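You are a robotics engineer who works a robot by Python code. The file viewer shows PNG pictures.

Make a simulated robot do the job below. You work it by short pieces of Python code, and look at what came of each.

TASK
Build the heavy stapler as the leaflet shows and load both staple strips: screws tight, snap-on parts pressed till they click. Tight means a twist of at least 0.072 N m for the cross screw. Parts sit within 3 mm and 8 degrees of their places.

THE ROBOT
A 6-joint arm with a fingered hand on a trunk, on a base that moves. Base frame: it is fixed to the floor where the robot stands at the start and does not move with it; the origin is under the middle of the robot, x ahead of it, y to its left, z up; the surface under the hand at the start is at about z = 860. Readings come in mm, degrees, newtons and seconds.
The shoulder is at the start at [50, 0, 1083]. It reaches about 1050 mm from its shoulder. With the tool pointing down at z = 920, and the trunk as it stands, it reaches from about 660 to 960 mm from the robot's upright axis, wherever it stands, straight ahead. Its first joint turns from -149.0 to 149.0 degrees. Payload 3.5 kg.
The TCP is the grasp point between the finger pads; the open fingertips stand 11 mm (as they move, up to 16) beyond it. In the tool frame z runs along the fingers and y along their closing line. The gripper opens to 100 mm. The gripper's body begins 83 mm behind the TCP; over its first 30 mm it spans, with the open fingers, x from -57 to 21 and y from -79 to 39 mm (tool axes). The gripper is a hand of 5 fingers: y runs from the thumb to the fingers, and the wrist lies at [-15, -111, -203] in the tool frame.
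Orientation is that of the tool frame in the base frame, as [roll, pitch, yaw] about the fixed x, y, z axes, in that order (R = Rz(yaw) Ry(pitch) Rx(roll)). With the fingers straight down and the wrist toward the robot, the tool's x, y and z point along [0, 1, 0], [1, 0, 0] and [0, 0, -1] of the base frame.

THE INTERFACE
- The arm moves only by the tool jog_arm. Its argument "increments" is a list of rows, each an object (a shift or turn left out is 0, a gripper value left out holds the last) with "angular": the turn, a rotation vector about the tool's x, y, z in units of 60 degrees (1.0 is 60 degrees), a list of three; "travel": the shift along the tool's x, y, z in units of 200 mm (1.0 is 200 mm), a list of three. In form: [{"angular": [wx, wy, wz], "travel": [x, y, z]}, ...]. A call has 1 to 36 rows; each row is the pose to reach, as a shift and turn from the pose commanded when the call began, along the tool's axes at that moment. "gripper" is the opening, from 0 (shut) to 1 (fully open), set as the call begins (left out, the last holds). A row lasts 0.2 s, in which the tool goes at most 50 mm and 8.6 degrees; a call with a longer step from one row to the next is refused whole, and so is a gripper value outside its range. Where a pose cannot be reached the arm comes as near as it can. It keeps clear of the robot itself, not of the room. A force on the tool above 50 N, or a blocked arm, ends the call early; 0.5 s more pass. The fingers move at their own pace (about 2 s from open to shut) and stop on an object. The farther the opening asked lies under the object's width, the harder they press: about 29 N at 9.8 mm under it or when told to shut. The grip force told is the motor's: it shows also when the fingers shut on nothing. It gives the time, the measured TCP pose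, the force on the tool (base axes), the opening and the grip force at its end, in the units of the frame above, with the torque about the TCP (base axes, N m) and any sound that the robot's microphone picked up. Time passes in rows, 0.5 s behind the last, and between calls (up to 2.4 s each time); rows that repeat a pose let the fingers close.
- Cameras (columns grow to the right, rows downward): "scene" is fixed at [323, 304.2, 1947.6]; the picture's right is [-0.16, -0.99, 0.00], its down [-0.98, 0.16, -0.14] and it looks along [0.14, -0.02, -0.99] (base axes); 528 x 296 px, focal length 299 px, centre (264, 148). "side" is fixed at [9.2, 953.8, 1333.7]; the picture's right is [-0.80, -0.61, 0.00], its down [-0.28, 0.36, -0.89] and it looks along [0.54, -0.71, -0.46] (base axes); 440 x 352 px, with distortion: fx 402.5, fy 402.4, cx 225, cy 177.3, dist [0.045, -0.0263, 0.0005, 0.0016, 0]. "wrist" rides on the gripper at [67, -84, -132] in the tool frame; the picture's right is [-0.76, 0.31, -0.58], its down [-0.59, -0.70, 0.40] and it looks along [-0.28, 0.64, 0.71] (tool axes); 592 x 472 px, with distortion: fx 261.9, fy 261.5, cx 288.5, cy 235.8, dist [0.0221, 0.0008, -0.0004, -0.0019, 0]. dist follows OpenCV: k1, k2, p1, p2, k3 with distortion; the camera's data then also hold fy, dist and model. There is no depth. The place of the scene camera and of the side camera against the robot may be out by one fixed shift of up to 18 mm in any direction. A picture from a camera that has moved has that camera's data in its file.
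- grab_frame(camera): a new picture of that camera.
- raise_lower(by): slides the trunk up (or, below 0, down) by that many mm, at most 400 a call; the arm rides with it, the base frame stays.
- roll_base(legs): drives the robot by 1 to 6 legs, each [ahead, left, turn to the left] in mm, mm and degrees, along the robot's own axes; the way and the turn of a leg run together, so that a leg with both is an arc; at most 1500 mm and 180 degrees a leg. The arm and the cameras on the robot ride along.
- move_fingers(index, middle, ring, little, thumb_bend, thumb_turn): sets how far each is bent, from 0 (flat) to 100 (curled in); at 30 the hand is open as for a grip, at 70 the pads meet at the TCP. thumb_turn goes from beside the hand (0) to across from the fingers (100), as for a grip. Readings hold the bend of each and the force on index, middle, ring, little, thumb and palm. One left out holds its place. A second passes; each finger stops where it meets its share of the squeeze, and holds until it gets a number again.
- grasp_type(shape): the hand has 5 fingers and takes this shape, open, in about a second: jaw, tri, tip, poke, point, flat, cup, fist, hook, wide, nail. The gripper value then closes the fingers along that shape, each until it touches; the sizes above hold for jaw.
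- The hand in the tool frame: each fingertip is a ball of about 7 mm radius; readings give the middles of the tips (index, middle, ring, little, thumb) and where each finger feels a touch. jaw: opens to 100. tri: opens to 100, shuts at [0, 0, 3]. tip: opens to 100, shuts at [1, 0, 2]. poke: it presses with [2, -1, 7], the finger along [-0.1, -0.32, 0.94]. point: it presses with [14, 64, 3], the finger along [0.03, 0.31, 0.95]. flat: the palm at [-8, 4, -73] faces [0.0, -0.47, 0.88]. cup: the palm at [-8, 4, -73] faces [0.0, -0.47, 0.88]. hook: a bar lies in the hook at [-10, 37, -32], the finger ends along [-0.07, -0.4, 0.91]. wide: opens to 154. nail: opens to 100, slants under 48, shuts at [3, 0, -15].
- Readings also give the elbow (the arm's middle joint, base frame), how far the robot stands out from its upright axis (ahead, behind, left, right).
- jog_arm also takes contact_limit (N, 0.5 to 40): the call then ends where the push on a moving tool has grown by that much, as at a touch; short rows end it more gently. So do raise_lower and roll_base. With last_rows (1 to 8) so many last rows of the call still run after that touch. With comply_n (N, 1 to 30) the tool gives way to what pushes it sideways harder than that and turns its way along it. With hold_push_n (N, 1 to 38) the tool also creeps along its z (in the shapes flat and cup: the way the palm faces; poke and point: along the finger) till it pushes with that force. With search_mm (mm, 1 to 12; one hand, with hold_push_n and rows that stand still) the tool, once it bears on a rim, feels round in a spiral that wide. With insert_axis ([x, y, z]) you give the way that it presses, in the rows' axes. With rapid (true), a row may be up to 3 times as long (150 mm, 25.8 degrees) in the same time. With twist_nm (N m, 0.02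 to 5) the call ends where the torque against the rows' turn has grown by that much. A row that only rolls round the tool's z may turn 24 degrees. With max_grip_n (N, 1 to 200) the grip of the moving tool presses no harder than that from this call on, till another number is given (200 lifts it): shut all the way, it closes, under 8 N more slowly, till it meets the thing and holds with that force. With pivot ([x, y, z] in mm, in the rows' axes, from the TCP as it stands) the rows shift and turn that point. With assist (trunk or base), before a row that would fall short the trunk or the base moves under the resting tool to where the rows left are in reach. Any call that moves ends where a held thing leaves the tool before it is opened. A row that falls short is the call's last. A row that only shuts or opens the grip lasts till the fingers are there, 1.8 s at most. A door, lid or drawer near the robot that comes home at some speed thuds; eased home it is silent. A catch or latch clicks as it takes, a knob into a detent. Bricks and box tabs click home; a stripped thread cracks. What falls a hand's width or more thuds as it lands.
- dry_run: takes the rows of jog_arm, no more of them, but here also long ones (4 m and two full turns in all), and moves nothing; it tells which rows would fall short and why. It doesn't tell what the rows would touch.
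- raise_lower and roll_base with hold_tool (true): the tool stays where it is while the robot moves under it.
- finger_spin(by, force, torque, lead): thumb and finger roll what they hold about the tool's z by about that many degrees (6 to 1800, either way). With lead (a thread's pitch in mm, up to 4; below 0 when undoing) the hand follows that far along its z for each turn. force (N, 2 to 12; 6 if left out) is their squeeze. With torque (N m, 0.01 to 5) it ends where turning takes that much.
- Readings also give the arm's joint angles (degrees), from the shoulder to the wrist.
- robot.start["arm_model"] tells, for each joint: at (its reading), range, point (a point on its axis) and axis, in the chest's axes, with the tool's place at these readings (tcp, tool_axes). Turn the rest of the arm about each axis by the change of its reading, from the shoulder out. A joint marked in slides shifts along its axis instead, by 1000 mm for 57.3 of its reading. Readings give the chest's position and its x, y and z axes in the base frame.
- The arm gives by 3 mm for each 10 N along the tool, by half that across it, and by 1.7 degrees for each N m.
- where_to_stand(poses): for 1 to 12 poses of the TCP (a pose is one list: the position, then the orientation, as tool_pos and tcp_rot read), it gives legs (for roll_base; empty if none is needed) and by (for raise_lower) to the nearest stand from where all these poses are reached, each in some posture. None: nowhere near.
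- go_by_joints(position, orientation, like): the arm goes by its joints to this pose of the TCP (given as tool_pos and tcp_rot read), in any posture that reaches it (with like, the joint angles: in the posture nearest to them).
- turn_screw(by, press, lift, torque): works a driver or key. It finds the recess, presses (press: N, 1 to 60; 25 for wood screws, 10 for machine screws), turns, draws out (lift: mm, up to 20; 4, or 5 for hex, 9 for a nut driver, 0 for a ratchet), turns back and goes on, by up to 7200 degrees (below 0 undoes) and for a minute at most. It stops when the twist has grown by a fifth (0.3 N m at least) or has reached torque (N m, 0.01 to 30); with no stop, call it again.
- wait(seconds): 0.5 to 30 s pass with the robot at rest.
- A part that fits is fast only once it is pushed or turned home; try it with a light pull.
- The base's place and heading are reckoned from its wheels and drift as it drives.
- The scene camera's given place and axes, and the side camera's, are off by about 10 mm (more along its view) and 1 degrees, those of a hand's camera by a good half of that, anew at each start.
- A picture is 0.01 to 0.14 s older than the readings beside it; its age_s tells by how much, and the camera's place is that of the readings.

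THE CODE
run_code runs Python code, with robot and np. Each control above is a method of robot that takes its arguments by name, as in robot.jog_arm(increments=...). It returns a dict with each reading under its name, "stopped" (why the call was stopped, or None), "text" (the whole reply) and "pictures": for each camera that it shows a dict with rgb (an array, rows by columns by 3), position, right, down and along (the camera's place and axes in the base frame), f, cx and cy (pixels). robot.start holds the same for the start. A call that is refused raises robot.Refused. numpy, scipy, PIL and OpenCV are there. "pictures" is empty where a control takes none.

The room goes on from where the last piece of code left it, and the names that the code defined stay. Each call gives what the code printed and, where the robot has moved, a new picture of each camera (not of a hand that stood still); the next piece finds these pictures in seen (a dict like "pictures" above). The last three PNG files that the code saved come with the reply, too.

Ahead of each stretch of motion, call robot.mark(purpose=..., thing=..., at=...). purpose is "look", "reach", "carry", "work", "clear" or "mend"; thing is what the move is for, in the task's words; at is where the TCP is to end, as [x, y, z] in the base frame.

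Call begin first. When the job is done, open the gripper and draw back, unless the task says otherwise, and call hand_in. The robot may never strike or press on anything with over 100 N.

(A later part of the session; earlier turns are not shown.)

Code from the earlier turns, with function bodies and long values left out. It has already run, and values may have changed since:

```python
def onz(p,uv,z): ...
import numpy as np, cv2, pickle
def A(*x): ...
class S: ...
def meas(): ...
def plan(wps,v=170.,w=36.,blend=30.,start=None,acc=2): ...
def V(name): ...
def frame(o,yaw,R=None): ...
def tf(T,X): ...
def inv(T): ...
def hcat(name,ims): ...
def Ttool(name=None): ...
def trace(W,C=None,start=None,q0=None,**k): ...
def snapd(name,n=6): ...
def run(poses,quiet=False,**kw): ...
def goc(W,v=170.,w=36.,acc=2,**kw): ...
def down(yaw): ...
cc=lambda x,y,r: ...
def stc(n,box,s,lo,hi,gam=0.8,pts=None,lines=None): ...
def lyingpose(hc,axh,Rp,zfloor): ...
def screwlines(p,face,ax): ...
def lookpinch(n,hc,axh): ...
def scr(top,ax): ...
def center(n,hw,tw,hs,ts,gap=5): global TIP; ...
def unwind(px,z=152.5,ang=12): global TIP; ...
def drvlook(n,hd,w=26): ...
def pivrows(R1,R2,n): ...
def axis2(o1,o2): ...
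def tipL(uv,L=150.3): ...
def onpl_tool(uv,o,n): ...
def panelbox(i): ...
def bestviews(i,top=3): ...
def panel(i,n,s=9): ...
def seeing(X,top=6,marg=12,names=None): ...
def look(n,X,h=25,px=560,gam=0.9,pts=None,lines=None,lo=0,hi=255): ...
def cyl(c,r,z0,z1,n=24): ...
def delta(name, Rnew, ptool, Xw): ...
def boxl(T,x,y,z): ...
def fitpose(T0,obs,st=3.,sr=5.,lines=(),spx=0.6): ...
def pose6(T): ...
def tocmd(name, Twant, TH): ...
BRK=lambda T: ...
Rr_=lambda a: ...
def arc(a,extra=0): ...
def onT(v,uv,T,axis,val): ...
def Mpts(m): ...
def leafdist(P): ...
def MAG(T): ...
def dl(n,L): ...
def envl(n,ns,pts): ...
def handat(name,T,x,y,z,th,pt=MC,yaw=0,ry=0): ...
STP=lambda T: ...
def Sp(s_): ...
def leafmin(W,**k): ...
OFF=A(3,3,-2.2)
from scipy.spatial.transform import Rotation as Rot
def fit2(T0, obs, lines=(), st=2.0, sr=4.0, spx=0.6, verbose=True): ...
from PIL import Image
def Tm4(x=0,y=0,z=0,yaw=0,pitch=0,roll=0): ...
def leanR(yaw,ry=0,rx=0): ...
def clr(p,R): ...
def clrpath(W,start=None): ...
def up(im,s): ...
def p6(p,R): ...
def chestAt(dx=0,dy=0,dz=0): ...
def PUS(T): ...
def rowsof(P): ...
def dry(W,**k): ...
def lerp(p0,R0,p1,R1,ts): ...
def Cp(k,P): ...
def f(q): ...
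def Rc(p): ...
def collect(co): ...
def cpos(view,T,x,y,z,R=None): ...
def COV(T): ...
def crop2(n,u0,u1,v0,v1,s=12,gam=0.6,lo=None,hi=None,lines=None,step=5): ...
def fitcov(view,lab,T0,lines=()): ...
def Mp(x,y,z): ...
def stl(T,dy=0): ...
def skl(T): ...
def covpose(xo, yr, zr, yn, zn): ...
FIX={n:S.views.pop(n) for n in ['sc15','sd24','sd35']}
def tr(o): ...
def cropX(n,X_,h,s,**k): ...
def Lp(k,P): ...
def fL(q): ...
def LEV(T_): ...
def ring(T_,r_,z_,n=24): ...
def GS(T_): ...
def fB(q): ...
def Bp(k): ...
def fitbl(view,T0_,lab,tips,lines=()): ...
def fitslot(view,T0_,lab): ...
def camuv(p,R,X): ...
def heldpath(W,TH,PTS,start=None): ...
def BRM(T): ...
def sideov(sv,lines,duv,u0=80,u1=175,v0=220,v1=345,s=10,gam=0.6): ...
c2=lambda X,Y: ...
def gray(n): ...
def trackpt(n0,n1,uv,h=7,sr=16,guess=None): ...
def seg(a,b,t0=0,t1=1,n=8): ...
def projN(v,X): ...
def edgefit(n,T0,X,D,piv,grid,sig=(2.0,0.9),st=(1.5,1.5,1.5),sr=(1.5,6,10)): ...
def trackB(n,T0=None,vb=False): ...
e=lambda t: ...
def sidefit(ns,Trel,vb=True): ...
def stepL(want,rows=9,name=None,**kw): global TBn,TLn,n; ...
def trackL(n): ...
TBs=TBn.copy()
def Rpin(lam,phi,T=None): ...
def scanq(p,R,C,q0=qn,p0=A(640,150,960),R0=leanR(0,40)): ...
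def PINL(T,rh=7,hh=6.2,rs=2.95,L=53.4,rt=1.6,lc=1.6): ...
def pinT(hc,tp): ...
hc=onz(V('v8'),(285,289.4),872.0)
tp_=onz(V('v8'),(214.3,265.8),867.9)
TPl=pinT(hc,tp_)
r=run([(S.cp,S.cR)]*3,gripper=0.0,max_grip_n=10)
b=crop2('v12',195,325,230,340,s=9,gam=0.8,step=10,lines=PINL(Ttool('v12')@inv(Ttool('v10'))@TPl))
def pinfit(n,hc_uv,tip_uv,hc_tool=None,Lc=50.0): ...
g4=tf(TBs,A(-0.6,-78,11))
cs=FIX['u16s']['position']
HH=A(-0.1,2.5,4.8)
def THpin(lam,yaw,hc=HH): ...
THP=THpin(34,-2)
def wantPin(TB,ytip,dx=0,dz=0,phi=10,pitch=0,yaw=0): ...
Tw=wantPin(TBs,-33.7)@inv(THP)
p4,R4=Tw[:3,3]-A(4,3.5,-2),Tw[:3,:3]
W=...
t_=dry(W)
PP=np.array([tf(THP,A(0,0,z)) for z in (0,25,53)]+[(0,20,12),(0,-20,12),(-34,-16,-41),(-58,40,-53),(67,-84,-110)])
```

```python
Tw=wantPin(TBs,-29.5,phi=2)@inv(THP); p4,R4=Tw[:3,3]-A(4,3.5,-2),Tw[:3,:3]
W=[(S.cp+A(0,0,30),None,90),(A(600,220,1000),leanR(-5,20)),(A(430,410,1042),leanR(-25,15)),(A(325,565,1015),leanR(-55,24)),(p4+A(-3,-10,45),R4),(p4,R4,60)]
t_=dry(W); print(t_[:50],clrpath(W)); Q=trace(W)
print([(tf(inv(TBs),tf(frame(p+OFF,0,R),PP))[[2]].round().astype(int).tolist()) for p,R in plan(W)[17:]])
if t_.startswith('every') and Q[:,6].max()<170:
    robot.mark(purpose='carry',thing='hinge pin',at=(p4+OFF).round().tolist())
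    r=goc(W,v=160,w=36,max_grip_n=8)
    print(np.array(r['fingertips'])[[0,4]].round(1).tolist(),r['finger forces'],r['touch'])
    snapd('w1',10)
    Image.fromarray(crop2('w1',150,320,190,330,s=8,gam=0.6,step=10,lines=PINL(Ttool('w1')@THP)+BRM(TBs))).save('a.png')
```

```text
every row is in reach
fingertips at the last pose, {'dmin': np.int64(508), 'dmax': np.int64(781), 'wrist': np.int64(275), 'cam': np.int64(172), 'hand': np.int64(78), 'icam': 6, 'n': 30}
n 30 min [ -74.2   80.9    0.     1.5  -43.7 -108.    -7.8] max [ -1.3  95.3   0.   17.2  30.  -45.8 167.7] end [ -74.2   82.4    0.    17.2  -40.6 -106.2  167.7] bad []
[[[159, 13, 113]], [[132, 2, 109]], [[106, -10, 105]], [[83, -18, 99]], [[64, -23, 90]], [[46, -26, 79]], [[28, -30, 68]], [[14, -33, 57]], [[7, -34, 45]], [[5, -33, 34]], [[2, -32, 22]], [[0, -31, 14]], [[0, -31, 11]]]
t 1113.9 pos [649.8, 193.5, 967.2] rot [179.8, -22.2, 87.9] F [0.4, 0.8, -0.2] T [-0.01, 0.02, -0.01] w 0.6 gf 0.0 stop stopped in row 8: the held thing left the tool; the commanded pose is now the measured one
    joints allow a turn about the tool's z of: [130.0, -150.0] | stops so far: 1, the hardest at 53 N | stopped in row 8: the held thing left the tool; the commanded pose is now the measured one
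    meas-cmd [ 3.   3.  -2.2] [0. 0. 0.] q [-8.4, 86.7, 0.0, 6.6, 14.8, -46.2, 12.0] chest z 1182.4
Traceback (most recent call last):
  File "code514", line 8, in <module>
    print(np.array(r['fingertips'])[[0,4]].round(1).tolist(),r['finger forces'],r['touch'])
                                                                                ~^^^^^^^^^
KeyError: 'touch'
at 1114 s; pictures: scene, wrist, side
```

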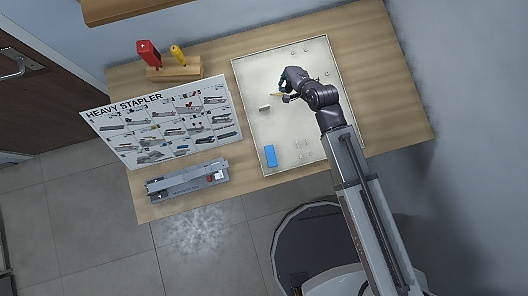

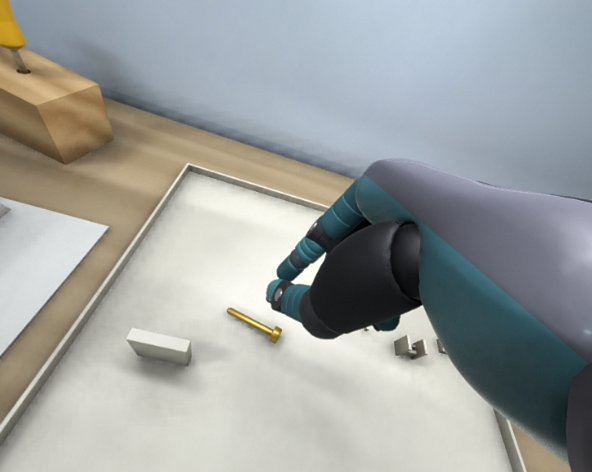

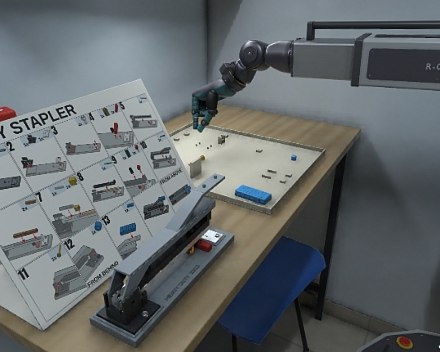

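```python
snapd('v13',8)
Image.fromarray(crop2('v13',215,295,295,355,s=12,gam=0.8,step=10)).save('a.png')
L_=[]
for nn,v in S.views.items():
    if 'tips' in v:
        t=np.array(v['tips'])
        if t[0,2]<-3 and abs(t[0,1])<40 and t[4,2]<-2: L_.append(nn); print(nn,v['tp'].round(),t[[0,1,4]].round(1).tolist())
for nn in ['s2','s3','s4','s5','s6','s7','s9','s11']: print(nn,np.array(S.views[nn]['tips'])[[0,1,4]].round(1).tolist())
```

```text
, [-9.0, -10.2, -31.8], [0.5, -28.1, -13.5]]
a2 [608.  84. 859.] [[1.6, 27.3, -14.6], [-9.0, -10.2, -31.8], [0.5, -28.1, -13.5]]
a3 [608.  83. 860.] [[3.4, 18.2, -14.6], [-8.7, -16.4, -43.8], [2.5, -21.7, -15.0]]
a4 [609.  84. 898.] [[2.9, 17.7, -13.8], [-7.8, -16.2, -48.9], [3.6, -20.1, -14.8]]
a5 [414. 433. 906.] [[1.9, 17.5, -14.8], [-7.8, -16.2, -48.9], [3.5, -20.2, -14.1]]
sd7 [414. 433. 906.] [[1.9, 17.5, -14.8], [-7.8, -16.2, -48.9], [3.5, -20.2, -14.1]]
sc2 [414. 433. 906.] [[1.9, 17.5, -14.8], [-7.8, -16.2, -48.9], [3.5, -20.2, -14.1]]
a6 [412. 432. 877.] [[3.4, 16.5, -15.1], [-7.8, -16.2, -48.9], [1.7, -20.8, -14.6]]
sd8 [411. 432. 875.] [[3.6, 7.7, -16.2], [-7.4, -11.7, -32.6], [2.0, -11.1, -14.7]]
a7 [411. 432. 875.] [[3.6, 7.7, -16.2], [-7.4, -11.7, -32.6], [2.0, -11.1, -14.7]]
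a8 [427. 452. 945.] [[4.8, 3.4, -17.9], [-7.8, -15.8, -47.3], [2.1, -4.8, -17.4]]
sd9 [427. 452. 945.] [[4.8, 3.4, -17.9], [-7.8, -15.8, -47.3], [2.1, -4.8, -17.4]]
h1 [429. 375. 865.] [[2.8, 15.6, -14.1], [-8.6, -11.6, -33.2], [2.5, -18.9, -14.9]]
h1s [429. 375. 865.] [[2.8, 15.6, -14.1], [-8.6, -11.6, -33.2], [2.5, -18.9, -14.9]]
h2 [429. 375. 865.] [[2.8, 15.6, -14.1], [-8.6, -11.6, -33.2], [2.5, -18.9, -14.9]]
h2s [429. 375. 865.] [[2.8, 15.6, -14.1], [-8.6, -11.6, -33.2], [2.5, -18.9, -14.9]]
h3 [426. 395. 888.] [[3.4, 17.0, -13.8], [-8.4, -11.7, -32.2], [1.4, -17.9, -15.1]]
h4 [425. 403. 871.] [[3.4, 17.0, -13.8], [-8.4, -11.7, -32.2], [1.4, -17.9, -15.1]]
h5 [422. 407. 855.] [[3.4, 17.0, -13.8], [-8.4, -11.7, -32.2], [1.4, -17.9, -15.1]]
h6 [421. 409. 853.] [[2.6, 17.6, -14.9], [-8.4, -11.7, -32.2], [1.4, -17.9, -15.1]]
h7 [421. 408. 853.] [[4.7, 7.4, -15.7], [-7.9, -15.0, -43.7], [2.9, -10.2, -14.6]]
h8 [420. 408. 896.] [[4.2, 7.1, -15.6], [-8.3, -16.0, -40.4], [2.9, -10.2, -14.6]]
h8s [420. 408. 896.] [[4.2, 7.1, -15.6], [-8.3, -16.0, -40.4], [2.9, -10.2, -14.6]]
h9 [390. 438. 898.] [[4.2, 7.1, -15.6], [-8.3, -16.0, -40.4], [1.6, -9.4, -15.8]]
h10 [391. 441. 889.] [[4.4, 7.8, -15.7], [-8.3, -16.0, -40.4], [1.6, -9.4, -15.8]]
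h11 [389. 444. 884.] [[4.4, 7.8, -15.7], [-8.3, -16.0, -40.4], [1.6, -9.4, -15.8]]
h12 [390. 443. 884.] [[3.8, 17.5, -13.4], [-7.4, -10.9, -32.8], [3.0, -17.3, -15.1]]
h13 [389. 446. 892.] [[2.5, 16.8, -14.1], [-7.4, -10.9, -32.8], [1.4, -16.2, -15.2]]
h14 [389. 448. 878.] [[6.9, 10.7, -15.6], [-7.6, -13.0, -36.8], [1.1, -12.5, -17.1]]
h14s [389. 448. 878.] [[6.9, 10.7, -15.6], [-7.6, -13.0, -36.8], [1.1, -12.5, -17.1]]
i1 [561.  28. 894.] [[2.9, 16.3, -14.1], [-9.4, -12.1, -32.9], [3.0, -18.5, -15.4]]
i2 [561.  30. 868.] [[2.9, 16.3, -14.1], [-9.4, -12.1, -32.9], [3.0, -18.5, -15.4]]
i3 [561.  30. 868.] [[5.2, 6.0, -15.8], [-7.7, -15.9, -49.4], [2.9, -10.2, -14.0]]
i4 [428. 452. 892.] [[3.8, 6.0, -15.9], [-7.7, -15.9, -49.4], [2.6, -9.7, -14.6]]
i4s [428. 452. 892.] [[3.8, 6.0, -15.9], [-7.7, -15.9, -49.4], [2.6, -9.7, -14.6]]
i5 [427. 451. 881.] [[5.4, 4.2, -17.2], [-7.8, -15.2, -43.2], [3.0, -7.8, -16.3]]
i5s [427. 451. 881.] [[5.4, 4.2, -17.2], [-7.8, -15.2, -43.2], [3.0, -7.8, -16.3]]
i6 [428. 451. 905.] [[2.5, 18.5, -13.9], [-8.8, -11.9, -32.9], [2.1, -17.6, -15.1]]
i6s [428. 451. 905.] [[2.5, 18.5, -13.9], [-8.8, -11.9, -32.9], [2.1, -17.6, -15.1]]
j1 [707.  -3. 894.] [[2.5, 18.5, -13.9], [-8.8, -11.2, -32.6], [2.1, -17.6, -15.1]]
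j2 [708.   0. 867.] [[2.5, 18.5, -13.9], [-8.8, -11.2, -32.6], [2.1, -17.6, -15.1]]
j3 [708.   1. 918.] [[7.2, 6.4, -16.4], [-7.5, -15.6, -49.1], [3.6, -9.8, -14.5]]
j3s [708.   1. 918.] [[7.2, 6.4, -16.4], [-7.5, -15.6, -49.1], [3.6, -9.8, -14.5]]
j4 [423. 678. 892.] [[5.5, 5.2, -16.0], [-9.7, -14.8, -40.3], [3.6, -9.8, -14.5]]
j5 [418. 678. 880.] [[4.7, 4.8, -15.8], [-9.7, -14.8, -40.3], [1.5, -8.7, -14.7]]
j6 [422. 680. 913.] [[3.2, 17.1, -14.5], [-8.9, -11.4, -32.3], [2.0, -17.7, -15.4]]
j7 [417. 676. 881.] [[3.3, 13.2, -15.7], [-7.9, -12.4, -32.1], [2.4, -10.8, -15.3]]
j7s [417. 676. 881.] [[3.3, 13.2, -15.7], [-7.9, -12.4, -32.1], [2.4, -10.8, -15.3]]
j8 [415. 674. 884.] [[4.5, 10.4, -15.7], [-7.7, -11.5, -32.2], [2.4, -10.8, -15.3]]
j9 [415. 671. 883.] [[4.5, 10.4, -15.7], [-7.7, -11.5, -32.2], [2.4, -10.8, -15.3]]
j10 [416. 668. 884.] [[3.5, 12.1, -15.9], [-7.7, -11.5, -32.2], [2.4, -10.8, -15.3]]
j11 [418. 650. 878.] [[4.0, 11.1, -15.4], [-7.7, -11.5, -32.2], [2.4, -10.8, -15.3]]
j12 [418. 650. 878.] [[4.0, 11.1, -15.4], [-7.7, -11.5, -32.2], [2.4, -10.8, -15.3]]
j12s [418. 650. 878.] [[4.0, 11.1, -15.4], [-7.7, -11.5, -32.2], [2.4, -10.8, -15.3]]
j13 [418. 651. 876.] [[4.8, 5.0, -17.2], [-7.8, -14.1, -39.1], [2.6, -8.3, -16.5]]
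j13s [418. 651. 876.] [[4.8, 5.0, -17.2], [-7.8, -14.1, -39.1], [2.6, -8.3, -16.5]]
j14 [433. 647. 909.] [[1.7, 21.6, -13.9], [-8.0, -12.6, -33.1], [1.5, -23.0, -14.7]]
k1 [421. 655. 887.] [[3.0, 16.3, -14.5], [-8.2, -12.1, -32.3], [1.6, -18.0, -15.2]]
k2 [422. 653. 876.] [[4.5, 6.6, -15.1], [-7.5, -14.2, -41.0], [1.8, -10.3, -14.3]]
k3 [393. 578. 874.] [[4.5, 6.6, -15.1], [-8.5, -14.3, -40.0], [1.8, -10.3, -14.3]]
k4 [397. 577. 903.] [[2.7, 18.1, -14.2], [-8.9, -11.3, -32.0], [1.8, -17.8, -15.0]]
k5 [394. 581. 882.] [[2.7, 18.1, -14.2], [-8.9, -11.3, -32.0], [1.8, -17.8, -15.0]]
k6 [395. 582. 870.] [[3.6, 16.9, -13.6], [-8.9, -11.3, -32.0], [1.8, -17.8, -15.0]]
k7 [389. 582. 901.] [[4.0, 5.5, -15.4], [-8.1, -14.9, -39.9], [2.2, -9.7, -15.6]]
k7s [389. 582. 901.] [[4.0, 5.5, -15.4], [-8.1, -14.9, -39.9], [2.2, -9.7, -15.6]]
l1s [376. 616. 905.] [[5.8, 4.5, -16.6], [-8.1, -14.9, -39.9], [3.4, -8.4, -15.3]]
l2s [376. 616. 905.] [[5.8, 4.5, -16.6], [-8.1, -14.9, -39.9], [3.4, -8.4, -15.3]]
l3s [360. 594. 888.] [[2.2, 16.4, -14.7], [-9.0, -12.2, -31.5], [3.1, -15.4, -14.8]]
l4 [361. 595. 870.] [[2.2, 16.4, -14.7], [-9.0, -12.2, -31.5], [3.1, -15.4, -14.8]]
l5 [362. 596. 879.] [[5.1, 3.8, -17.0], [-10.0, -14.0, -40.2], [2.1, -8.1, -16.6]]
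l5s [362. 596. 879.] [[5.1, 3.8, -17.0], [-10.0, -14.0, -40.2], [2.1, -8.1, -16.6]]
m2 [369. 597. 871.] [[3.0, 16.5, -15.6], [-8.6, -12.3, -33.4], [1.8, -16.0, -15.1]]
m3 [370. 598. 870.] [[4.5, 7.7, -16.0], [-8.3, -14.5, -42.2], [3.2, -9.8, -15.8]]
m4 [370. 597. 890.] [[4.5, 7.7, -16.0], [-8.1, -13.9, -40.8], [3.2, -9.8, -15.8]]
m4s [370. 597. 890.] [[4.5, 7.7, -16.0], [-8.1, -13.9, -40.8], [3.2, -9.8, -15.8]]
m5 [368. 673. 896.] [[5.2, 7.3, -15.1], [-8.1, -13.9, -40.8], [3.1, -9.1, -16.2]]
m5s [368. 673. 896.] [[5.2, 7.3, -15.1], [-8.1, -13.9, -40.8], [3.1, -9.1, -16.2]]
m6 [366. 672. 885.] [[3.9, 6.8, -15.1], [-8.1, -13.9, -40.8], [2.7, -9.6, -15.1]]
m7 [365. 672. 885.] [[3.6, 16.0, -15.2], [-7.6, -12.1, -32.8], [1.8, -15.8, -14.8]]
m8 [345. 645. 940.] [[3.6, 16.0, -15.2], [-8.2, -11.6, -32.0], [1.8, -15.8, -14.8]]
m8s [345. 645. 940.] [[3.6, 16.0, -15.2], [-8.2, -11.6, -32.0], [1.8, -15.8, -14.8]]
n6 [811.  63. 872.] [[3.1, 15.6, -14.2], [-9.7, -12.9, -32.1], [3.3, -17.2, -15.1]]
n7 [811.  63. 872.] [[5.0, 1.8, -18.1], [-8.0, -15.8, -49.0], [2.4, -6.8, -14.6]]
n8 [811.  63. 872.] [[5.0, 1.8, -18.1], [-8.0, -15.8, -49.0], [2.4, -6.8, -14.6]]
n9 [811.  63. 872.] [[3.0, 16.2, -14.1], [-9.2, -12.3, -32.6], [2.9, -16.9, -14.7]]
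n10 [812.  63. 868.] [[4.3, 6.3, -16.0], [-7.5, -14.7, -42.8], [1.5, -9.8, -15.6]]
n11 [418. 680. 887.] [[4.5, 7.2, -16.2], [-7.5, -15.6, -45.4], [1.5, -9.8, -15.6]]
n12 [418. 677. 885.] [[4.5, 7.2, -16.2], [-8.7, -15.3, -41.9], [1.5, -9.8, -15.6]]
n13 [418. 676. 878.] [[4.5, 7.2, -16.2], [-8.2, -15.0, -43.1], [3.2, -10.4, -15.1]]
n14 [420. 678. 930.] [[4.1, 16.1, -14.2], [-8.2, -12.5, -33.4], [0.8, -17.3, -14.7]]
s2 [[0.0, 17.3, 4.1], [-9.0, -12.2, -32.1], [-0.2, -18.0, 2.4]]
s3 [[0.9, 15.1, 2.8], [-9.0, -12.2, -32.1], [0.2, -16.6, 3.3]]
s4 [[0.9, 15.1, 2.8], [-9.0, -12.2, -32.1], [0.2, -16.6, 3.3]]
s5 [[1.3, 11.9, 2.1], [-8.3, -16.1, -42.8], [-0.7, -12.5, 3.5]]
s6 [[1.3, 11.9, 2.1], [-8.6, -14.6, -49.4], [-0.7, -12.5, 3.5]]
s7 [[1.3, 11.9, 2.1], [-8.6, -14.6, -49.4], [-0.7, -12.5, 3.5]]
s9 [[1.3, 11.9, 2.1], [-8.6, -14.6, -49.4], [0.3, -12.4, 2.3]]
s11 [[1.3, 11.9, 2.1], [-8.6, -14.6, -49.4], [0.3, -12.4, 2.3]]
at 1114 s; pictures: a.png
```

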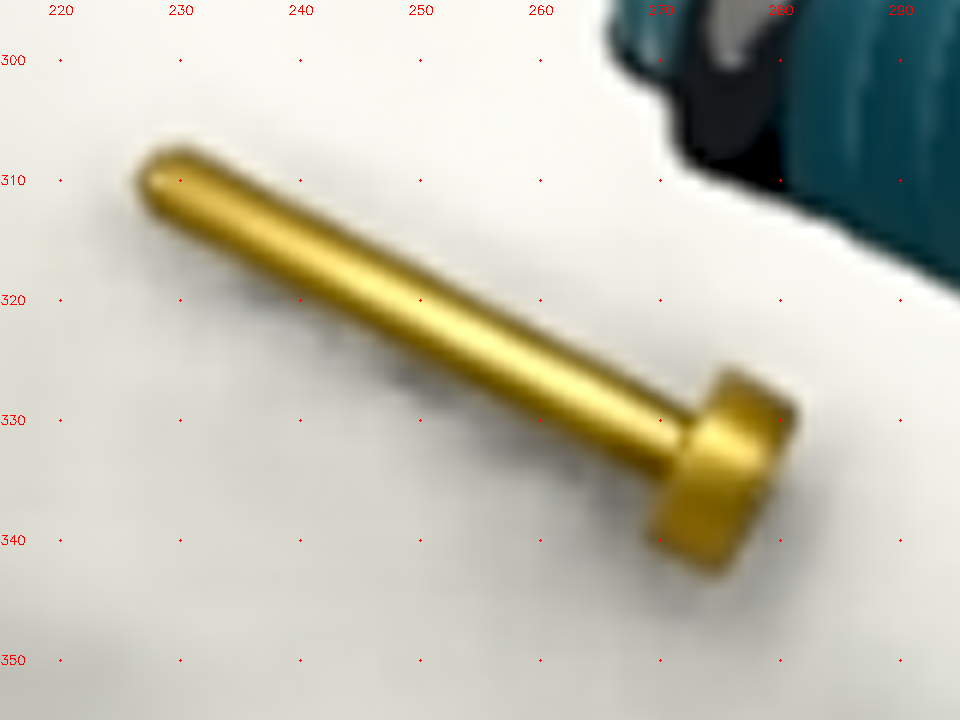

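```python
hcat('a.png',[crop2(nn,265,355,235,325,s=8.5,gam=0.7,step=10) for nn in ['h6','h7']])
hcat('b.png',[crop2(nn,265,355,235,325,s=8.5,gam=0.7,step=10) for nn in ['h8','a8']])
hc=onz(V('v13'),(275.2,334.3),872.4); tp_=onz(V('v13'),(226.7,309.7),868.3); print(hc,tp_,np.linalg.norm(tp_-hc))
TPl=pinT(hc,tp_); a_=TPl[:3,2]; psi=np.degrees(np.arctan2(-a_[0],a_[1])); print(psi)
for nn in ['h5','h6','h7']: print(nn,np.degrees(Rot.from_matrix(down(0).T@S.views[nn]['tR']).as_rotvec()).round(1), S.views[nn]['tp'])
```

```text
[652.94 180.06 872.4 ] [659.46 229.8  868.3 ] 50.336719492063565
-7.459795200298894
h5 [  4.6  19.2 -27.9] [421.9 406.7 854.8]
h6 [  4.4  19.3 -27.9] [420.9 409.2 853.2]
h7 [  4.5  19.4 -27.9] [421.  408.5 852.8]
at 1114 s; pictures: a.png, b.png
```

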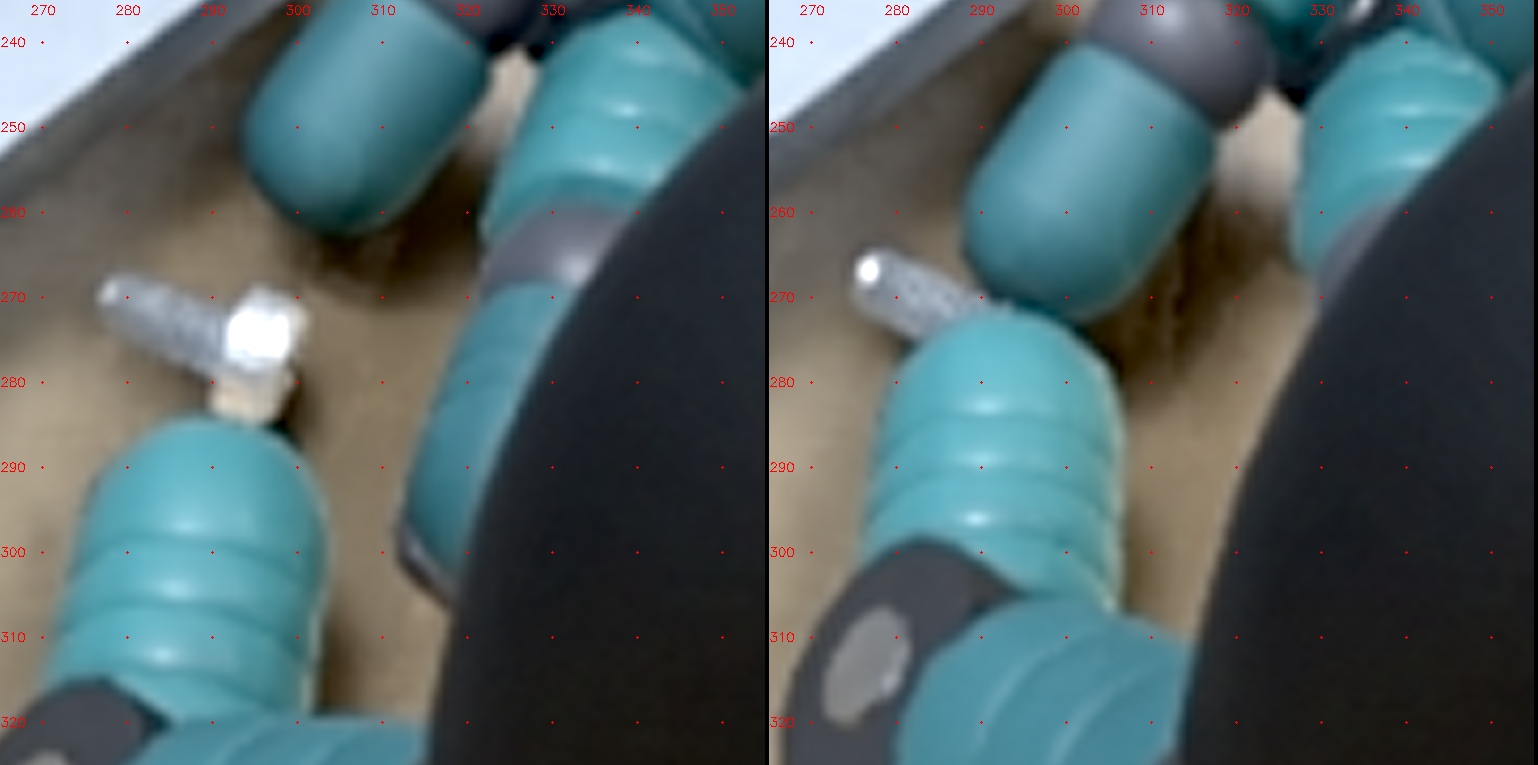

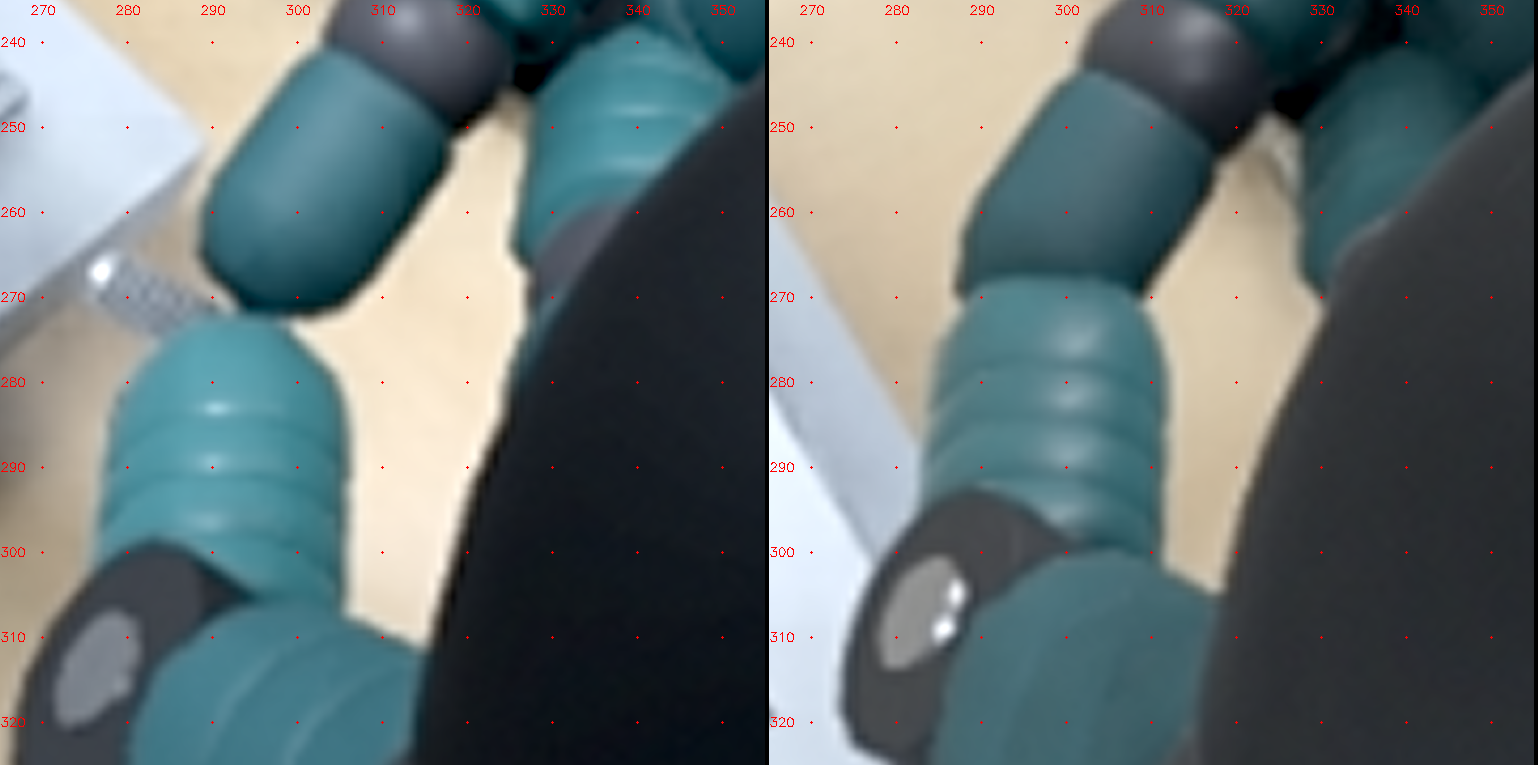

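```python
robot.mark(purpose='mend',thing='hinge pin',at=[654,190,868])
r=robot.grasp_type(shape='nail'); S.last=r
S.cp=meas()[0]-OFF
HN=A(3.2,-0.8,-15.0)
Xs=tf(TPl,A(0,0,6.2+7.8)); RN=leanR(psi,15)
p=delta('v13',RN,HN,A(Xs[0],Xs[1],873+10)); print(p,S.cp)
W=[(p+A(0,-4,20),RN),(p,RN,40)]
print(dry(W)[:30])
r=goc(W,v=55,w=20,gripper=0.2,max_grip_n=5)
snapd('v14',8); tips=np.array(r['fingertips'])[[0,4]]; print(tips.round(1).tolist(),tf(Ttool('v14'),tips))
Image.fromarray(crop2('v14',195,335,220,340,s=10,gam=0.8,step=10,lines=PINL(TPl))).save('a.png')
```

```text
[651.16 188.15 869.7 ] [646.7 190.4 969.3]
every row is in reach
fingerti
t 1117.5 pos [653.8, 192.3, 866.9] rot [-179.7, -15.3, 82.6] F [0.9, 0.5, -0.6] T [0.03, 0.01, 0.01] w 19.9 gf 0.1 stop None
    joints allow a turn about the tool's z of: [140.0, -150.0] | stops so far: 1, the hardest at 53 N
    meas-cmd [ 2.64  4.15 -2.8 ] [0.33 0.25 0.14] q [-11.3, 78.3, 0.0, 7.6, 0.7, -39.0, 23.7] chest z 1182.4
[[2.6, 17.2, -13.9], [2.0, -18.1, -14.2]] [[671.68 188.91 880.92]
 [636.58 192.77 881.25]]
at 1118 s; pictures: scene, wrist, side, a.png
```

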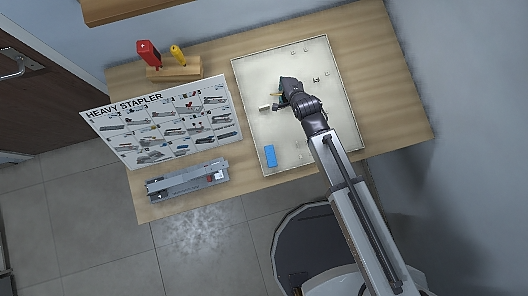

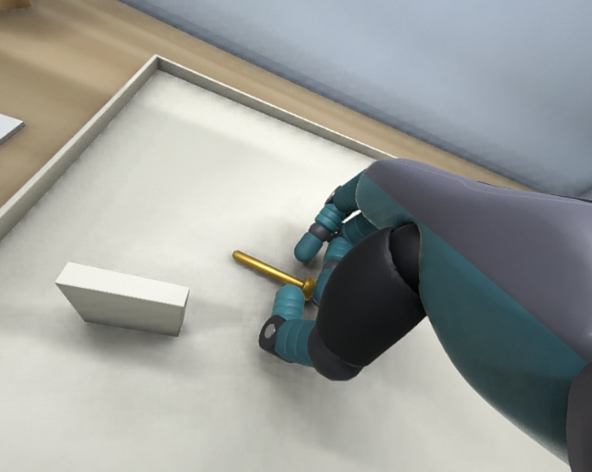

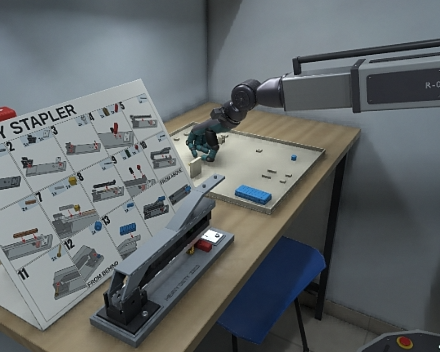

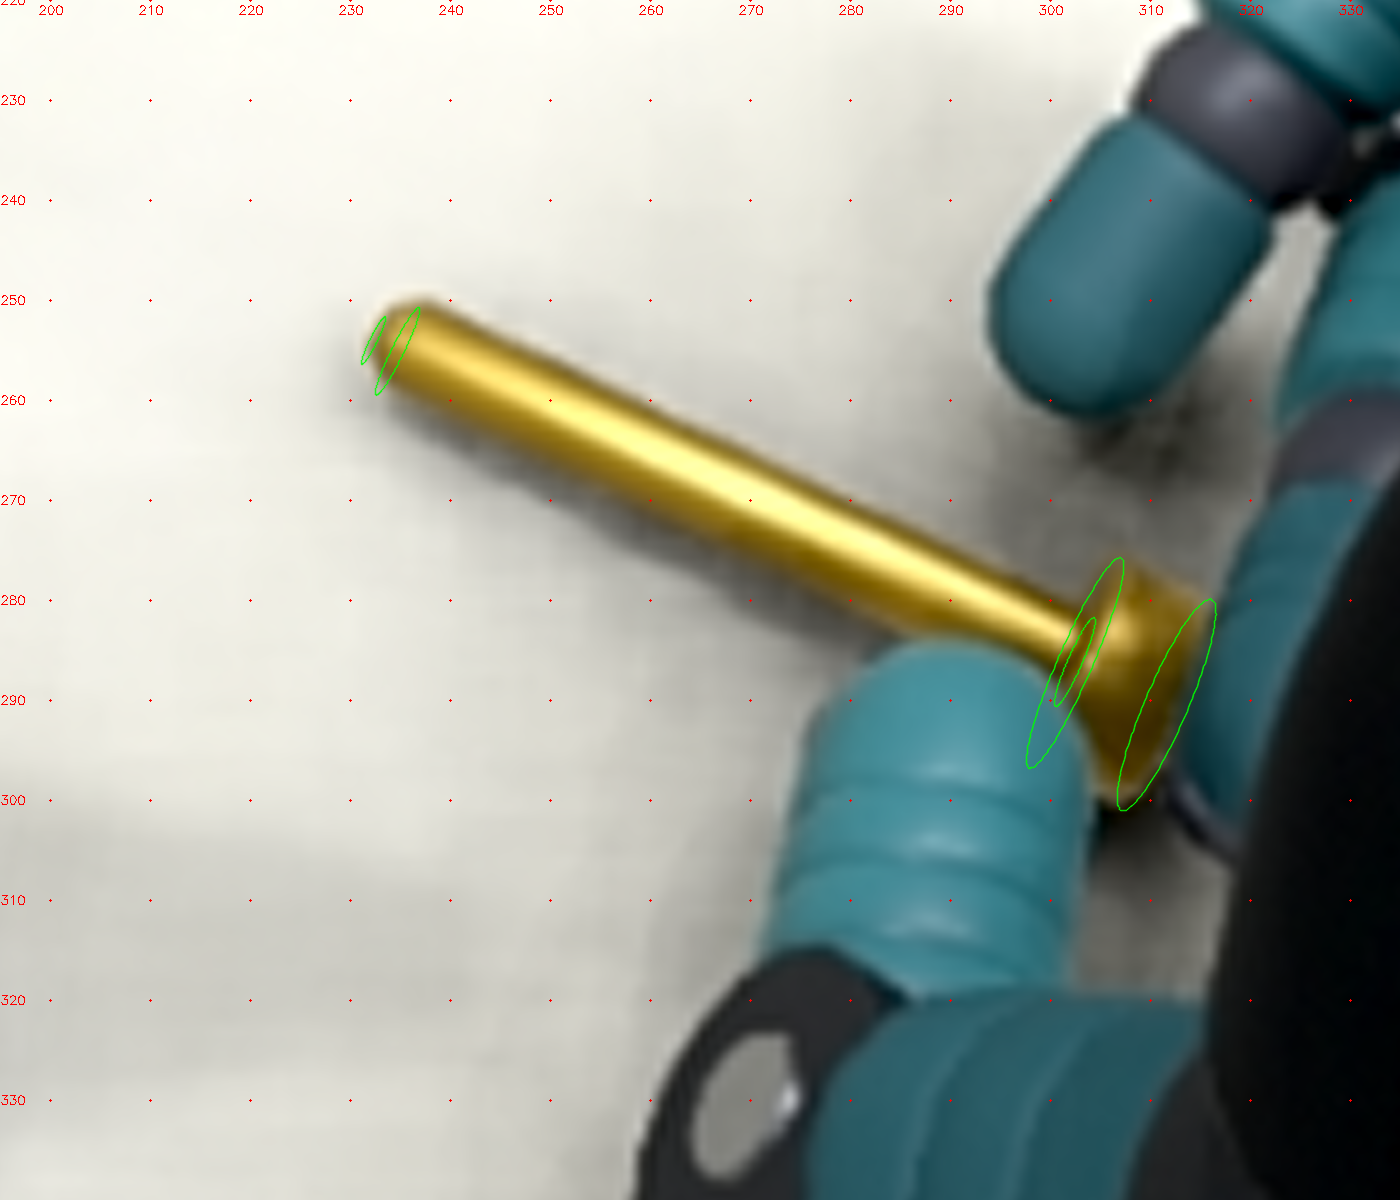

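```python
p=delta('v14',RN,A(2.8,-0.8,-14.5),A(Xs[0],Xs[1],877)); print(p-S.cp)
robot.mark(purpose='mend',thing='hinge pin',at=[654,191,858])
r=run([(0.5*(S.cp+p),RN),(p,RN)]+[(p-A(0,0,k),RN) for k in np.arange(1,10,1.0)],contact_limit=3)
snapd('v15',8); tips=np.array(r['fingertips'])[[0,1,4]]; print(tips.round(1).tolist(),tf(Ttool('v15'),tips),r['finger forces'])
Image.fromarray(crop2('v15',195,335,220,340,s=8,gam=0.8,step=10,lines=PINL(TPl))).save('a.png')
```

```text
[ 0.52 -0.41 -4.65]
t 1119.8 pos [655.2, 191.7, 858.2] rot [-179.8, -15.3, 82.6] F [-0.9, 0.7, 1.9] T [-0.03, 0.0, 0.0] w 19.8 gf 0.0 stop stopped in row 9: the force on the tool changed by as much as was asked; the commanded pose now lies on the row's line, as far along as the tool got
    touch: [[-1.9, 14.6, -7.1], -, -, -, -] | joints allow a turn about the tool's z of: [140.0, -150.0] | stops so far: 1, the hardest at 53 N | stopped in row 9: the force on the tool changed by as much as was asked; the commanded pose now lies on the row's line, as far along as the tool got
    meas-cmd [ 3.   3.  -2.2] [0.32 0.15 0.11] q [-11.2, 77.6, 0.0, 7.8, 0.7, -38.2, 23.6] chest z 1182.4
[[2.6, 17.2, -13.9], [-7.8, -12.6, -32.4], [2.4, -17.1, -14.4]] [[673.25 188.54 872.37]
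 [641.83 177.55 887.57]
 [639.19 192.6  872.9 ]] [1.7, 0.0, 0.0, 0.1, 0.0, 0.0]
at 1120 s; pictures: scene, wrist, side, a.png
```

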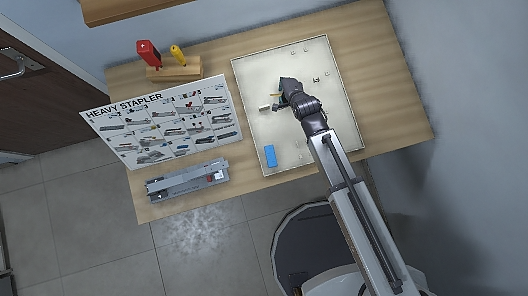

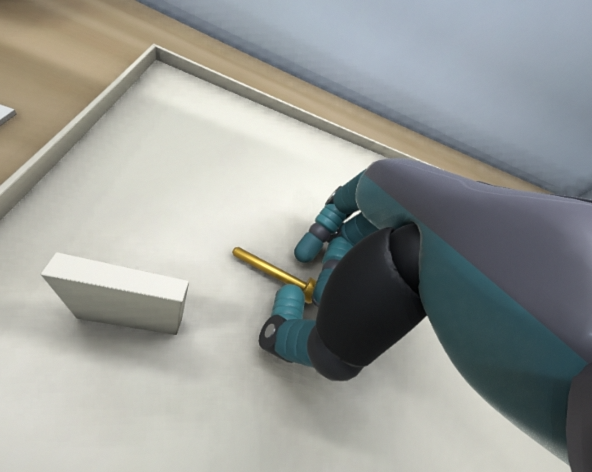

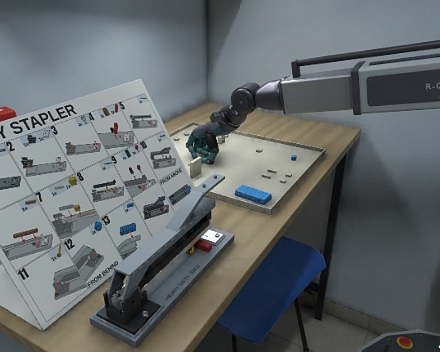

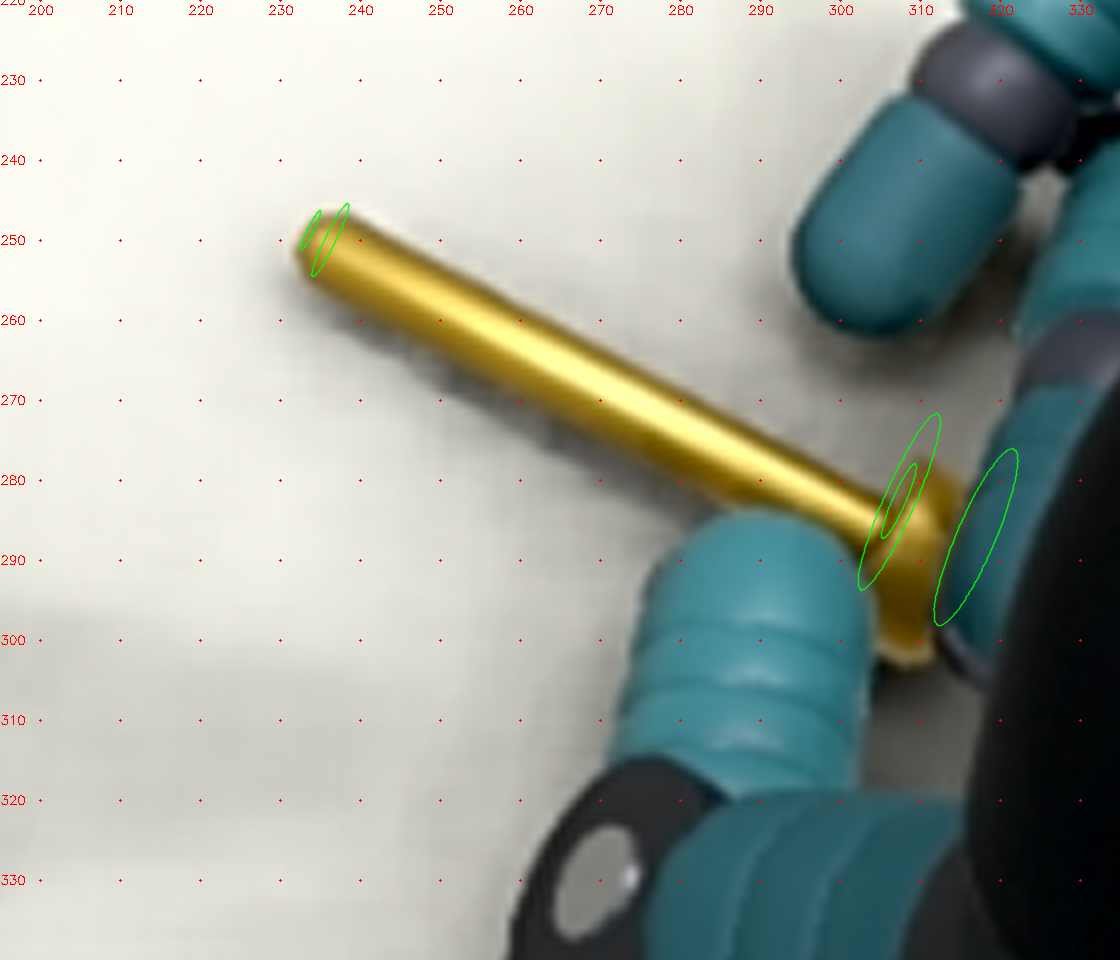

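```python
robot.mark(purpose='mend',thing='hinge pin',at=[654,191,858])
r=run([(S.cp,S.cR)]*6,gripper=0.0,max_grip_n=5,hold_push_n=3)
print(np.array(r['fingertips'])[[0,1,4]].round(1).tolist(),r['finger forces'],r.get('touch'))
snapd('v16',6); a=crop2('v16',205,335,220,320,s=6,gam=0.8,step=10)
if r['gripper_force']>3:
    p0=S.cp.copy(); r=run([(p0+A(0,0,k),S.cR) for k in (4,10,16,18)])
    print(np.array(r['fingertips'])[[0,1,4]].round(1).tolist(),r['finger forces'],r.get('touch'))
    snapd('v17',6); b=crop2('v17',205,335,220,320,s=6,gam=0.8,step=10); hcat('a.png',[a,b])
else: Image.fromarray(a).save('a.png')
```

```text
t 1123.0 pos [655.3, 192.0, 858.4] rot [-179.8, -15.3, 82.6] F [-0.7, -0.3, 3.1] T [-0.01, 0.02, -0.02] w 0.2 gf 5.0 stop None
    mean force: [-0.12, -0.11, 3.06] | touch: [[4.0, 2.3, -14.5], -, -, -, [2.6, -4.0, -14.1]] | joints allow a turn about the tool's z of: [140.0, -150.0] | stops so far: 1, the hardest at 53 N
    meas-cmd [ 3.   3.  -2.2] [0.32 0.15 0.11] q [-11.3, 77.5, 0.0, 7.8, 0.7, -38.1, 23.7] chest z 1182.4
[[5.0, 6.0, -16.5], [-7.6, -14.4, -46.8], [1.9, -8.6, -16.3]] [4.6, 0.1, 0.0, 0.0, 5.0, 0.0] [[4.0, 2.3, -14.5], None, None, None, [2.6, -4.0, -14.1]]
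t 1124.0 pos [654.8, 193.1, 874.6] rot [-179.7, -15.3, 82.6] F [-0.2, -0.6, 0.3] T [0.0, -0.02, 0.0] w 0.2 gf 5.3 stop None
    touch: [[2.0, 1.4, -10.8], -, -, -, [3.0, -3.5, -12.2]] | joints allow a turn about the tool's z of: [140.0, -150.0] | stops so far: 1, the hardest at 53 N
    meas-cmd [ 2.5  4.1 -4. ] [0.33 0.25 0.14] q [-11.3, 79.1, 0.0, 7.6, 0.6, -39.7, 23.8] chest z 1182.4
[[5.6, 5.3, -16.4], [-7.6, -14.4, -46.8], [2.1, -9.0, -14.9]] [3.2, 0.1, 0.1, 0.1, 2.9, 0.0] [[2.0, 1.4, -10.8], None, None, None, [3.0, -3.5, -12.2]]
at 1124 s; pictures: scene, wrist, side, a.png
```

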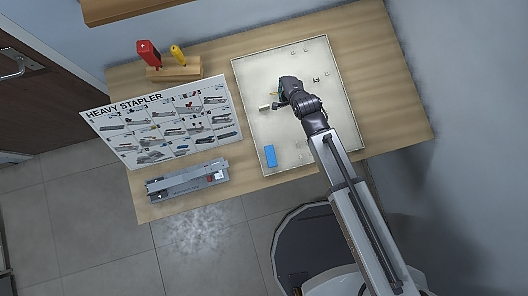

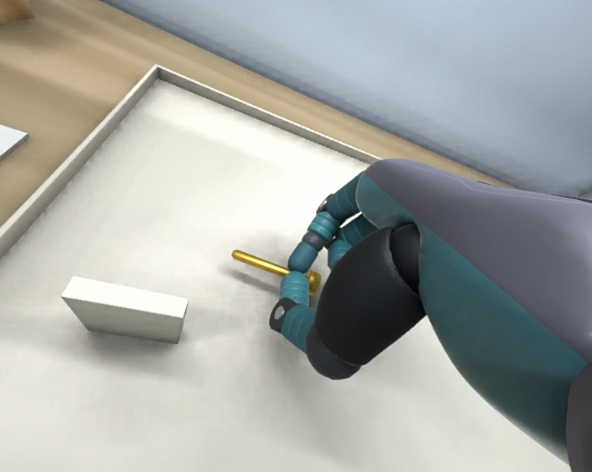

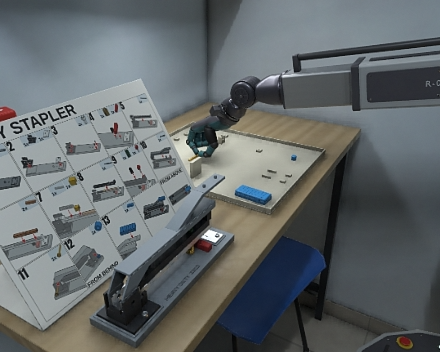

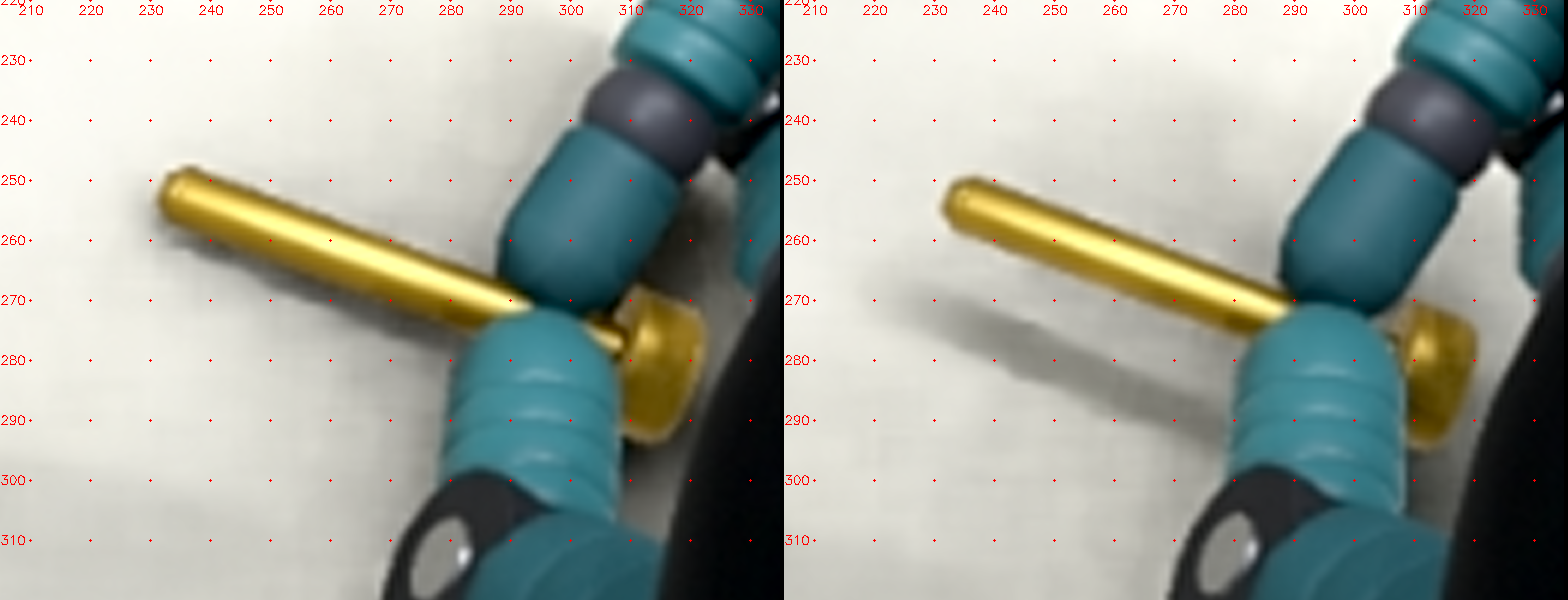

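```python
r=robot.wait(seconds=2); S.last=r
print(r['stopped'],r['gripper_force'],r['grip_width'],np.array(r['fingertips'])[[0,1,4]].round(1).tolist(),r['finger forces'],r.get('touch'))
snapd('v18',6); hcat('a.png',[crop2(nn,205,335,220,320,s=6,gam=0.8,step=10) for nn in ('v17','v18')])
for uv in [(234,253),(316,282)]: print(trackpt('v17','v18',uv,h=6,sr=5)[0]-uv, trackpt('v17','v16',uv,h=6,sr=5)[0]-uv)
```

```text
None 4.7 0.2 [[5.4, 5.5, -17.0], [-8.0, -15.2, -47.0], [3.4, -8.2, -15.0]] [4.0, 0.1, 0.0, 0.0, 3.6, 0.1] [[2.9, 1.8, -11.5], None, None, None, [3.1, -3.2, -12.0]]
[ 2.   -1.75] [-0.5  -1.25]
[-0.25  1.  ] [ 1.  -1.5]
at 1126 s; pictures: scene, wrist, side, a.png
```

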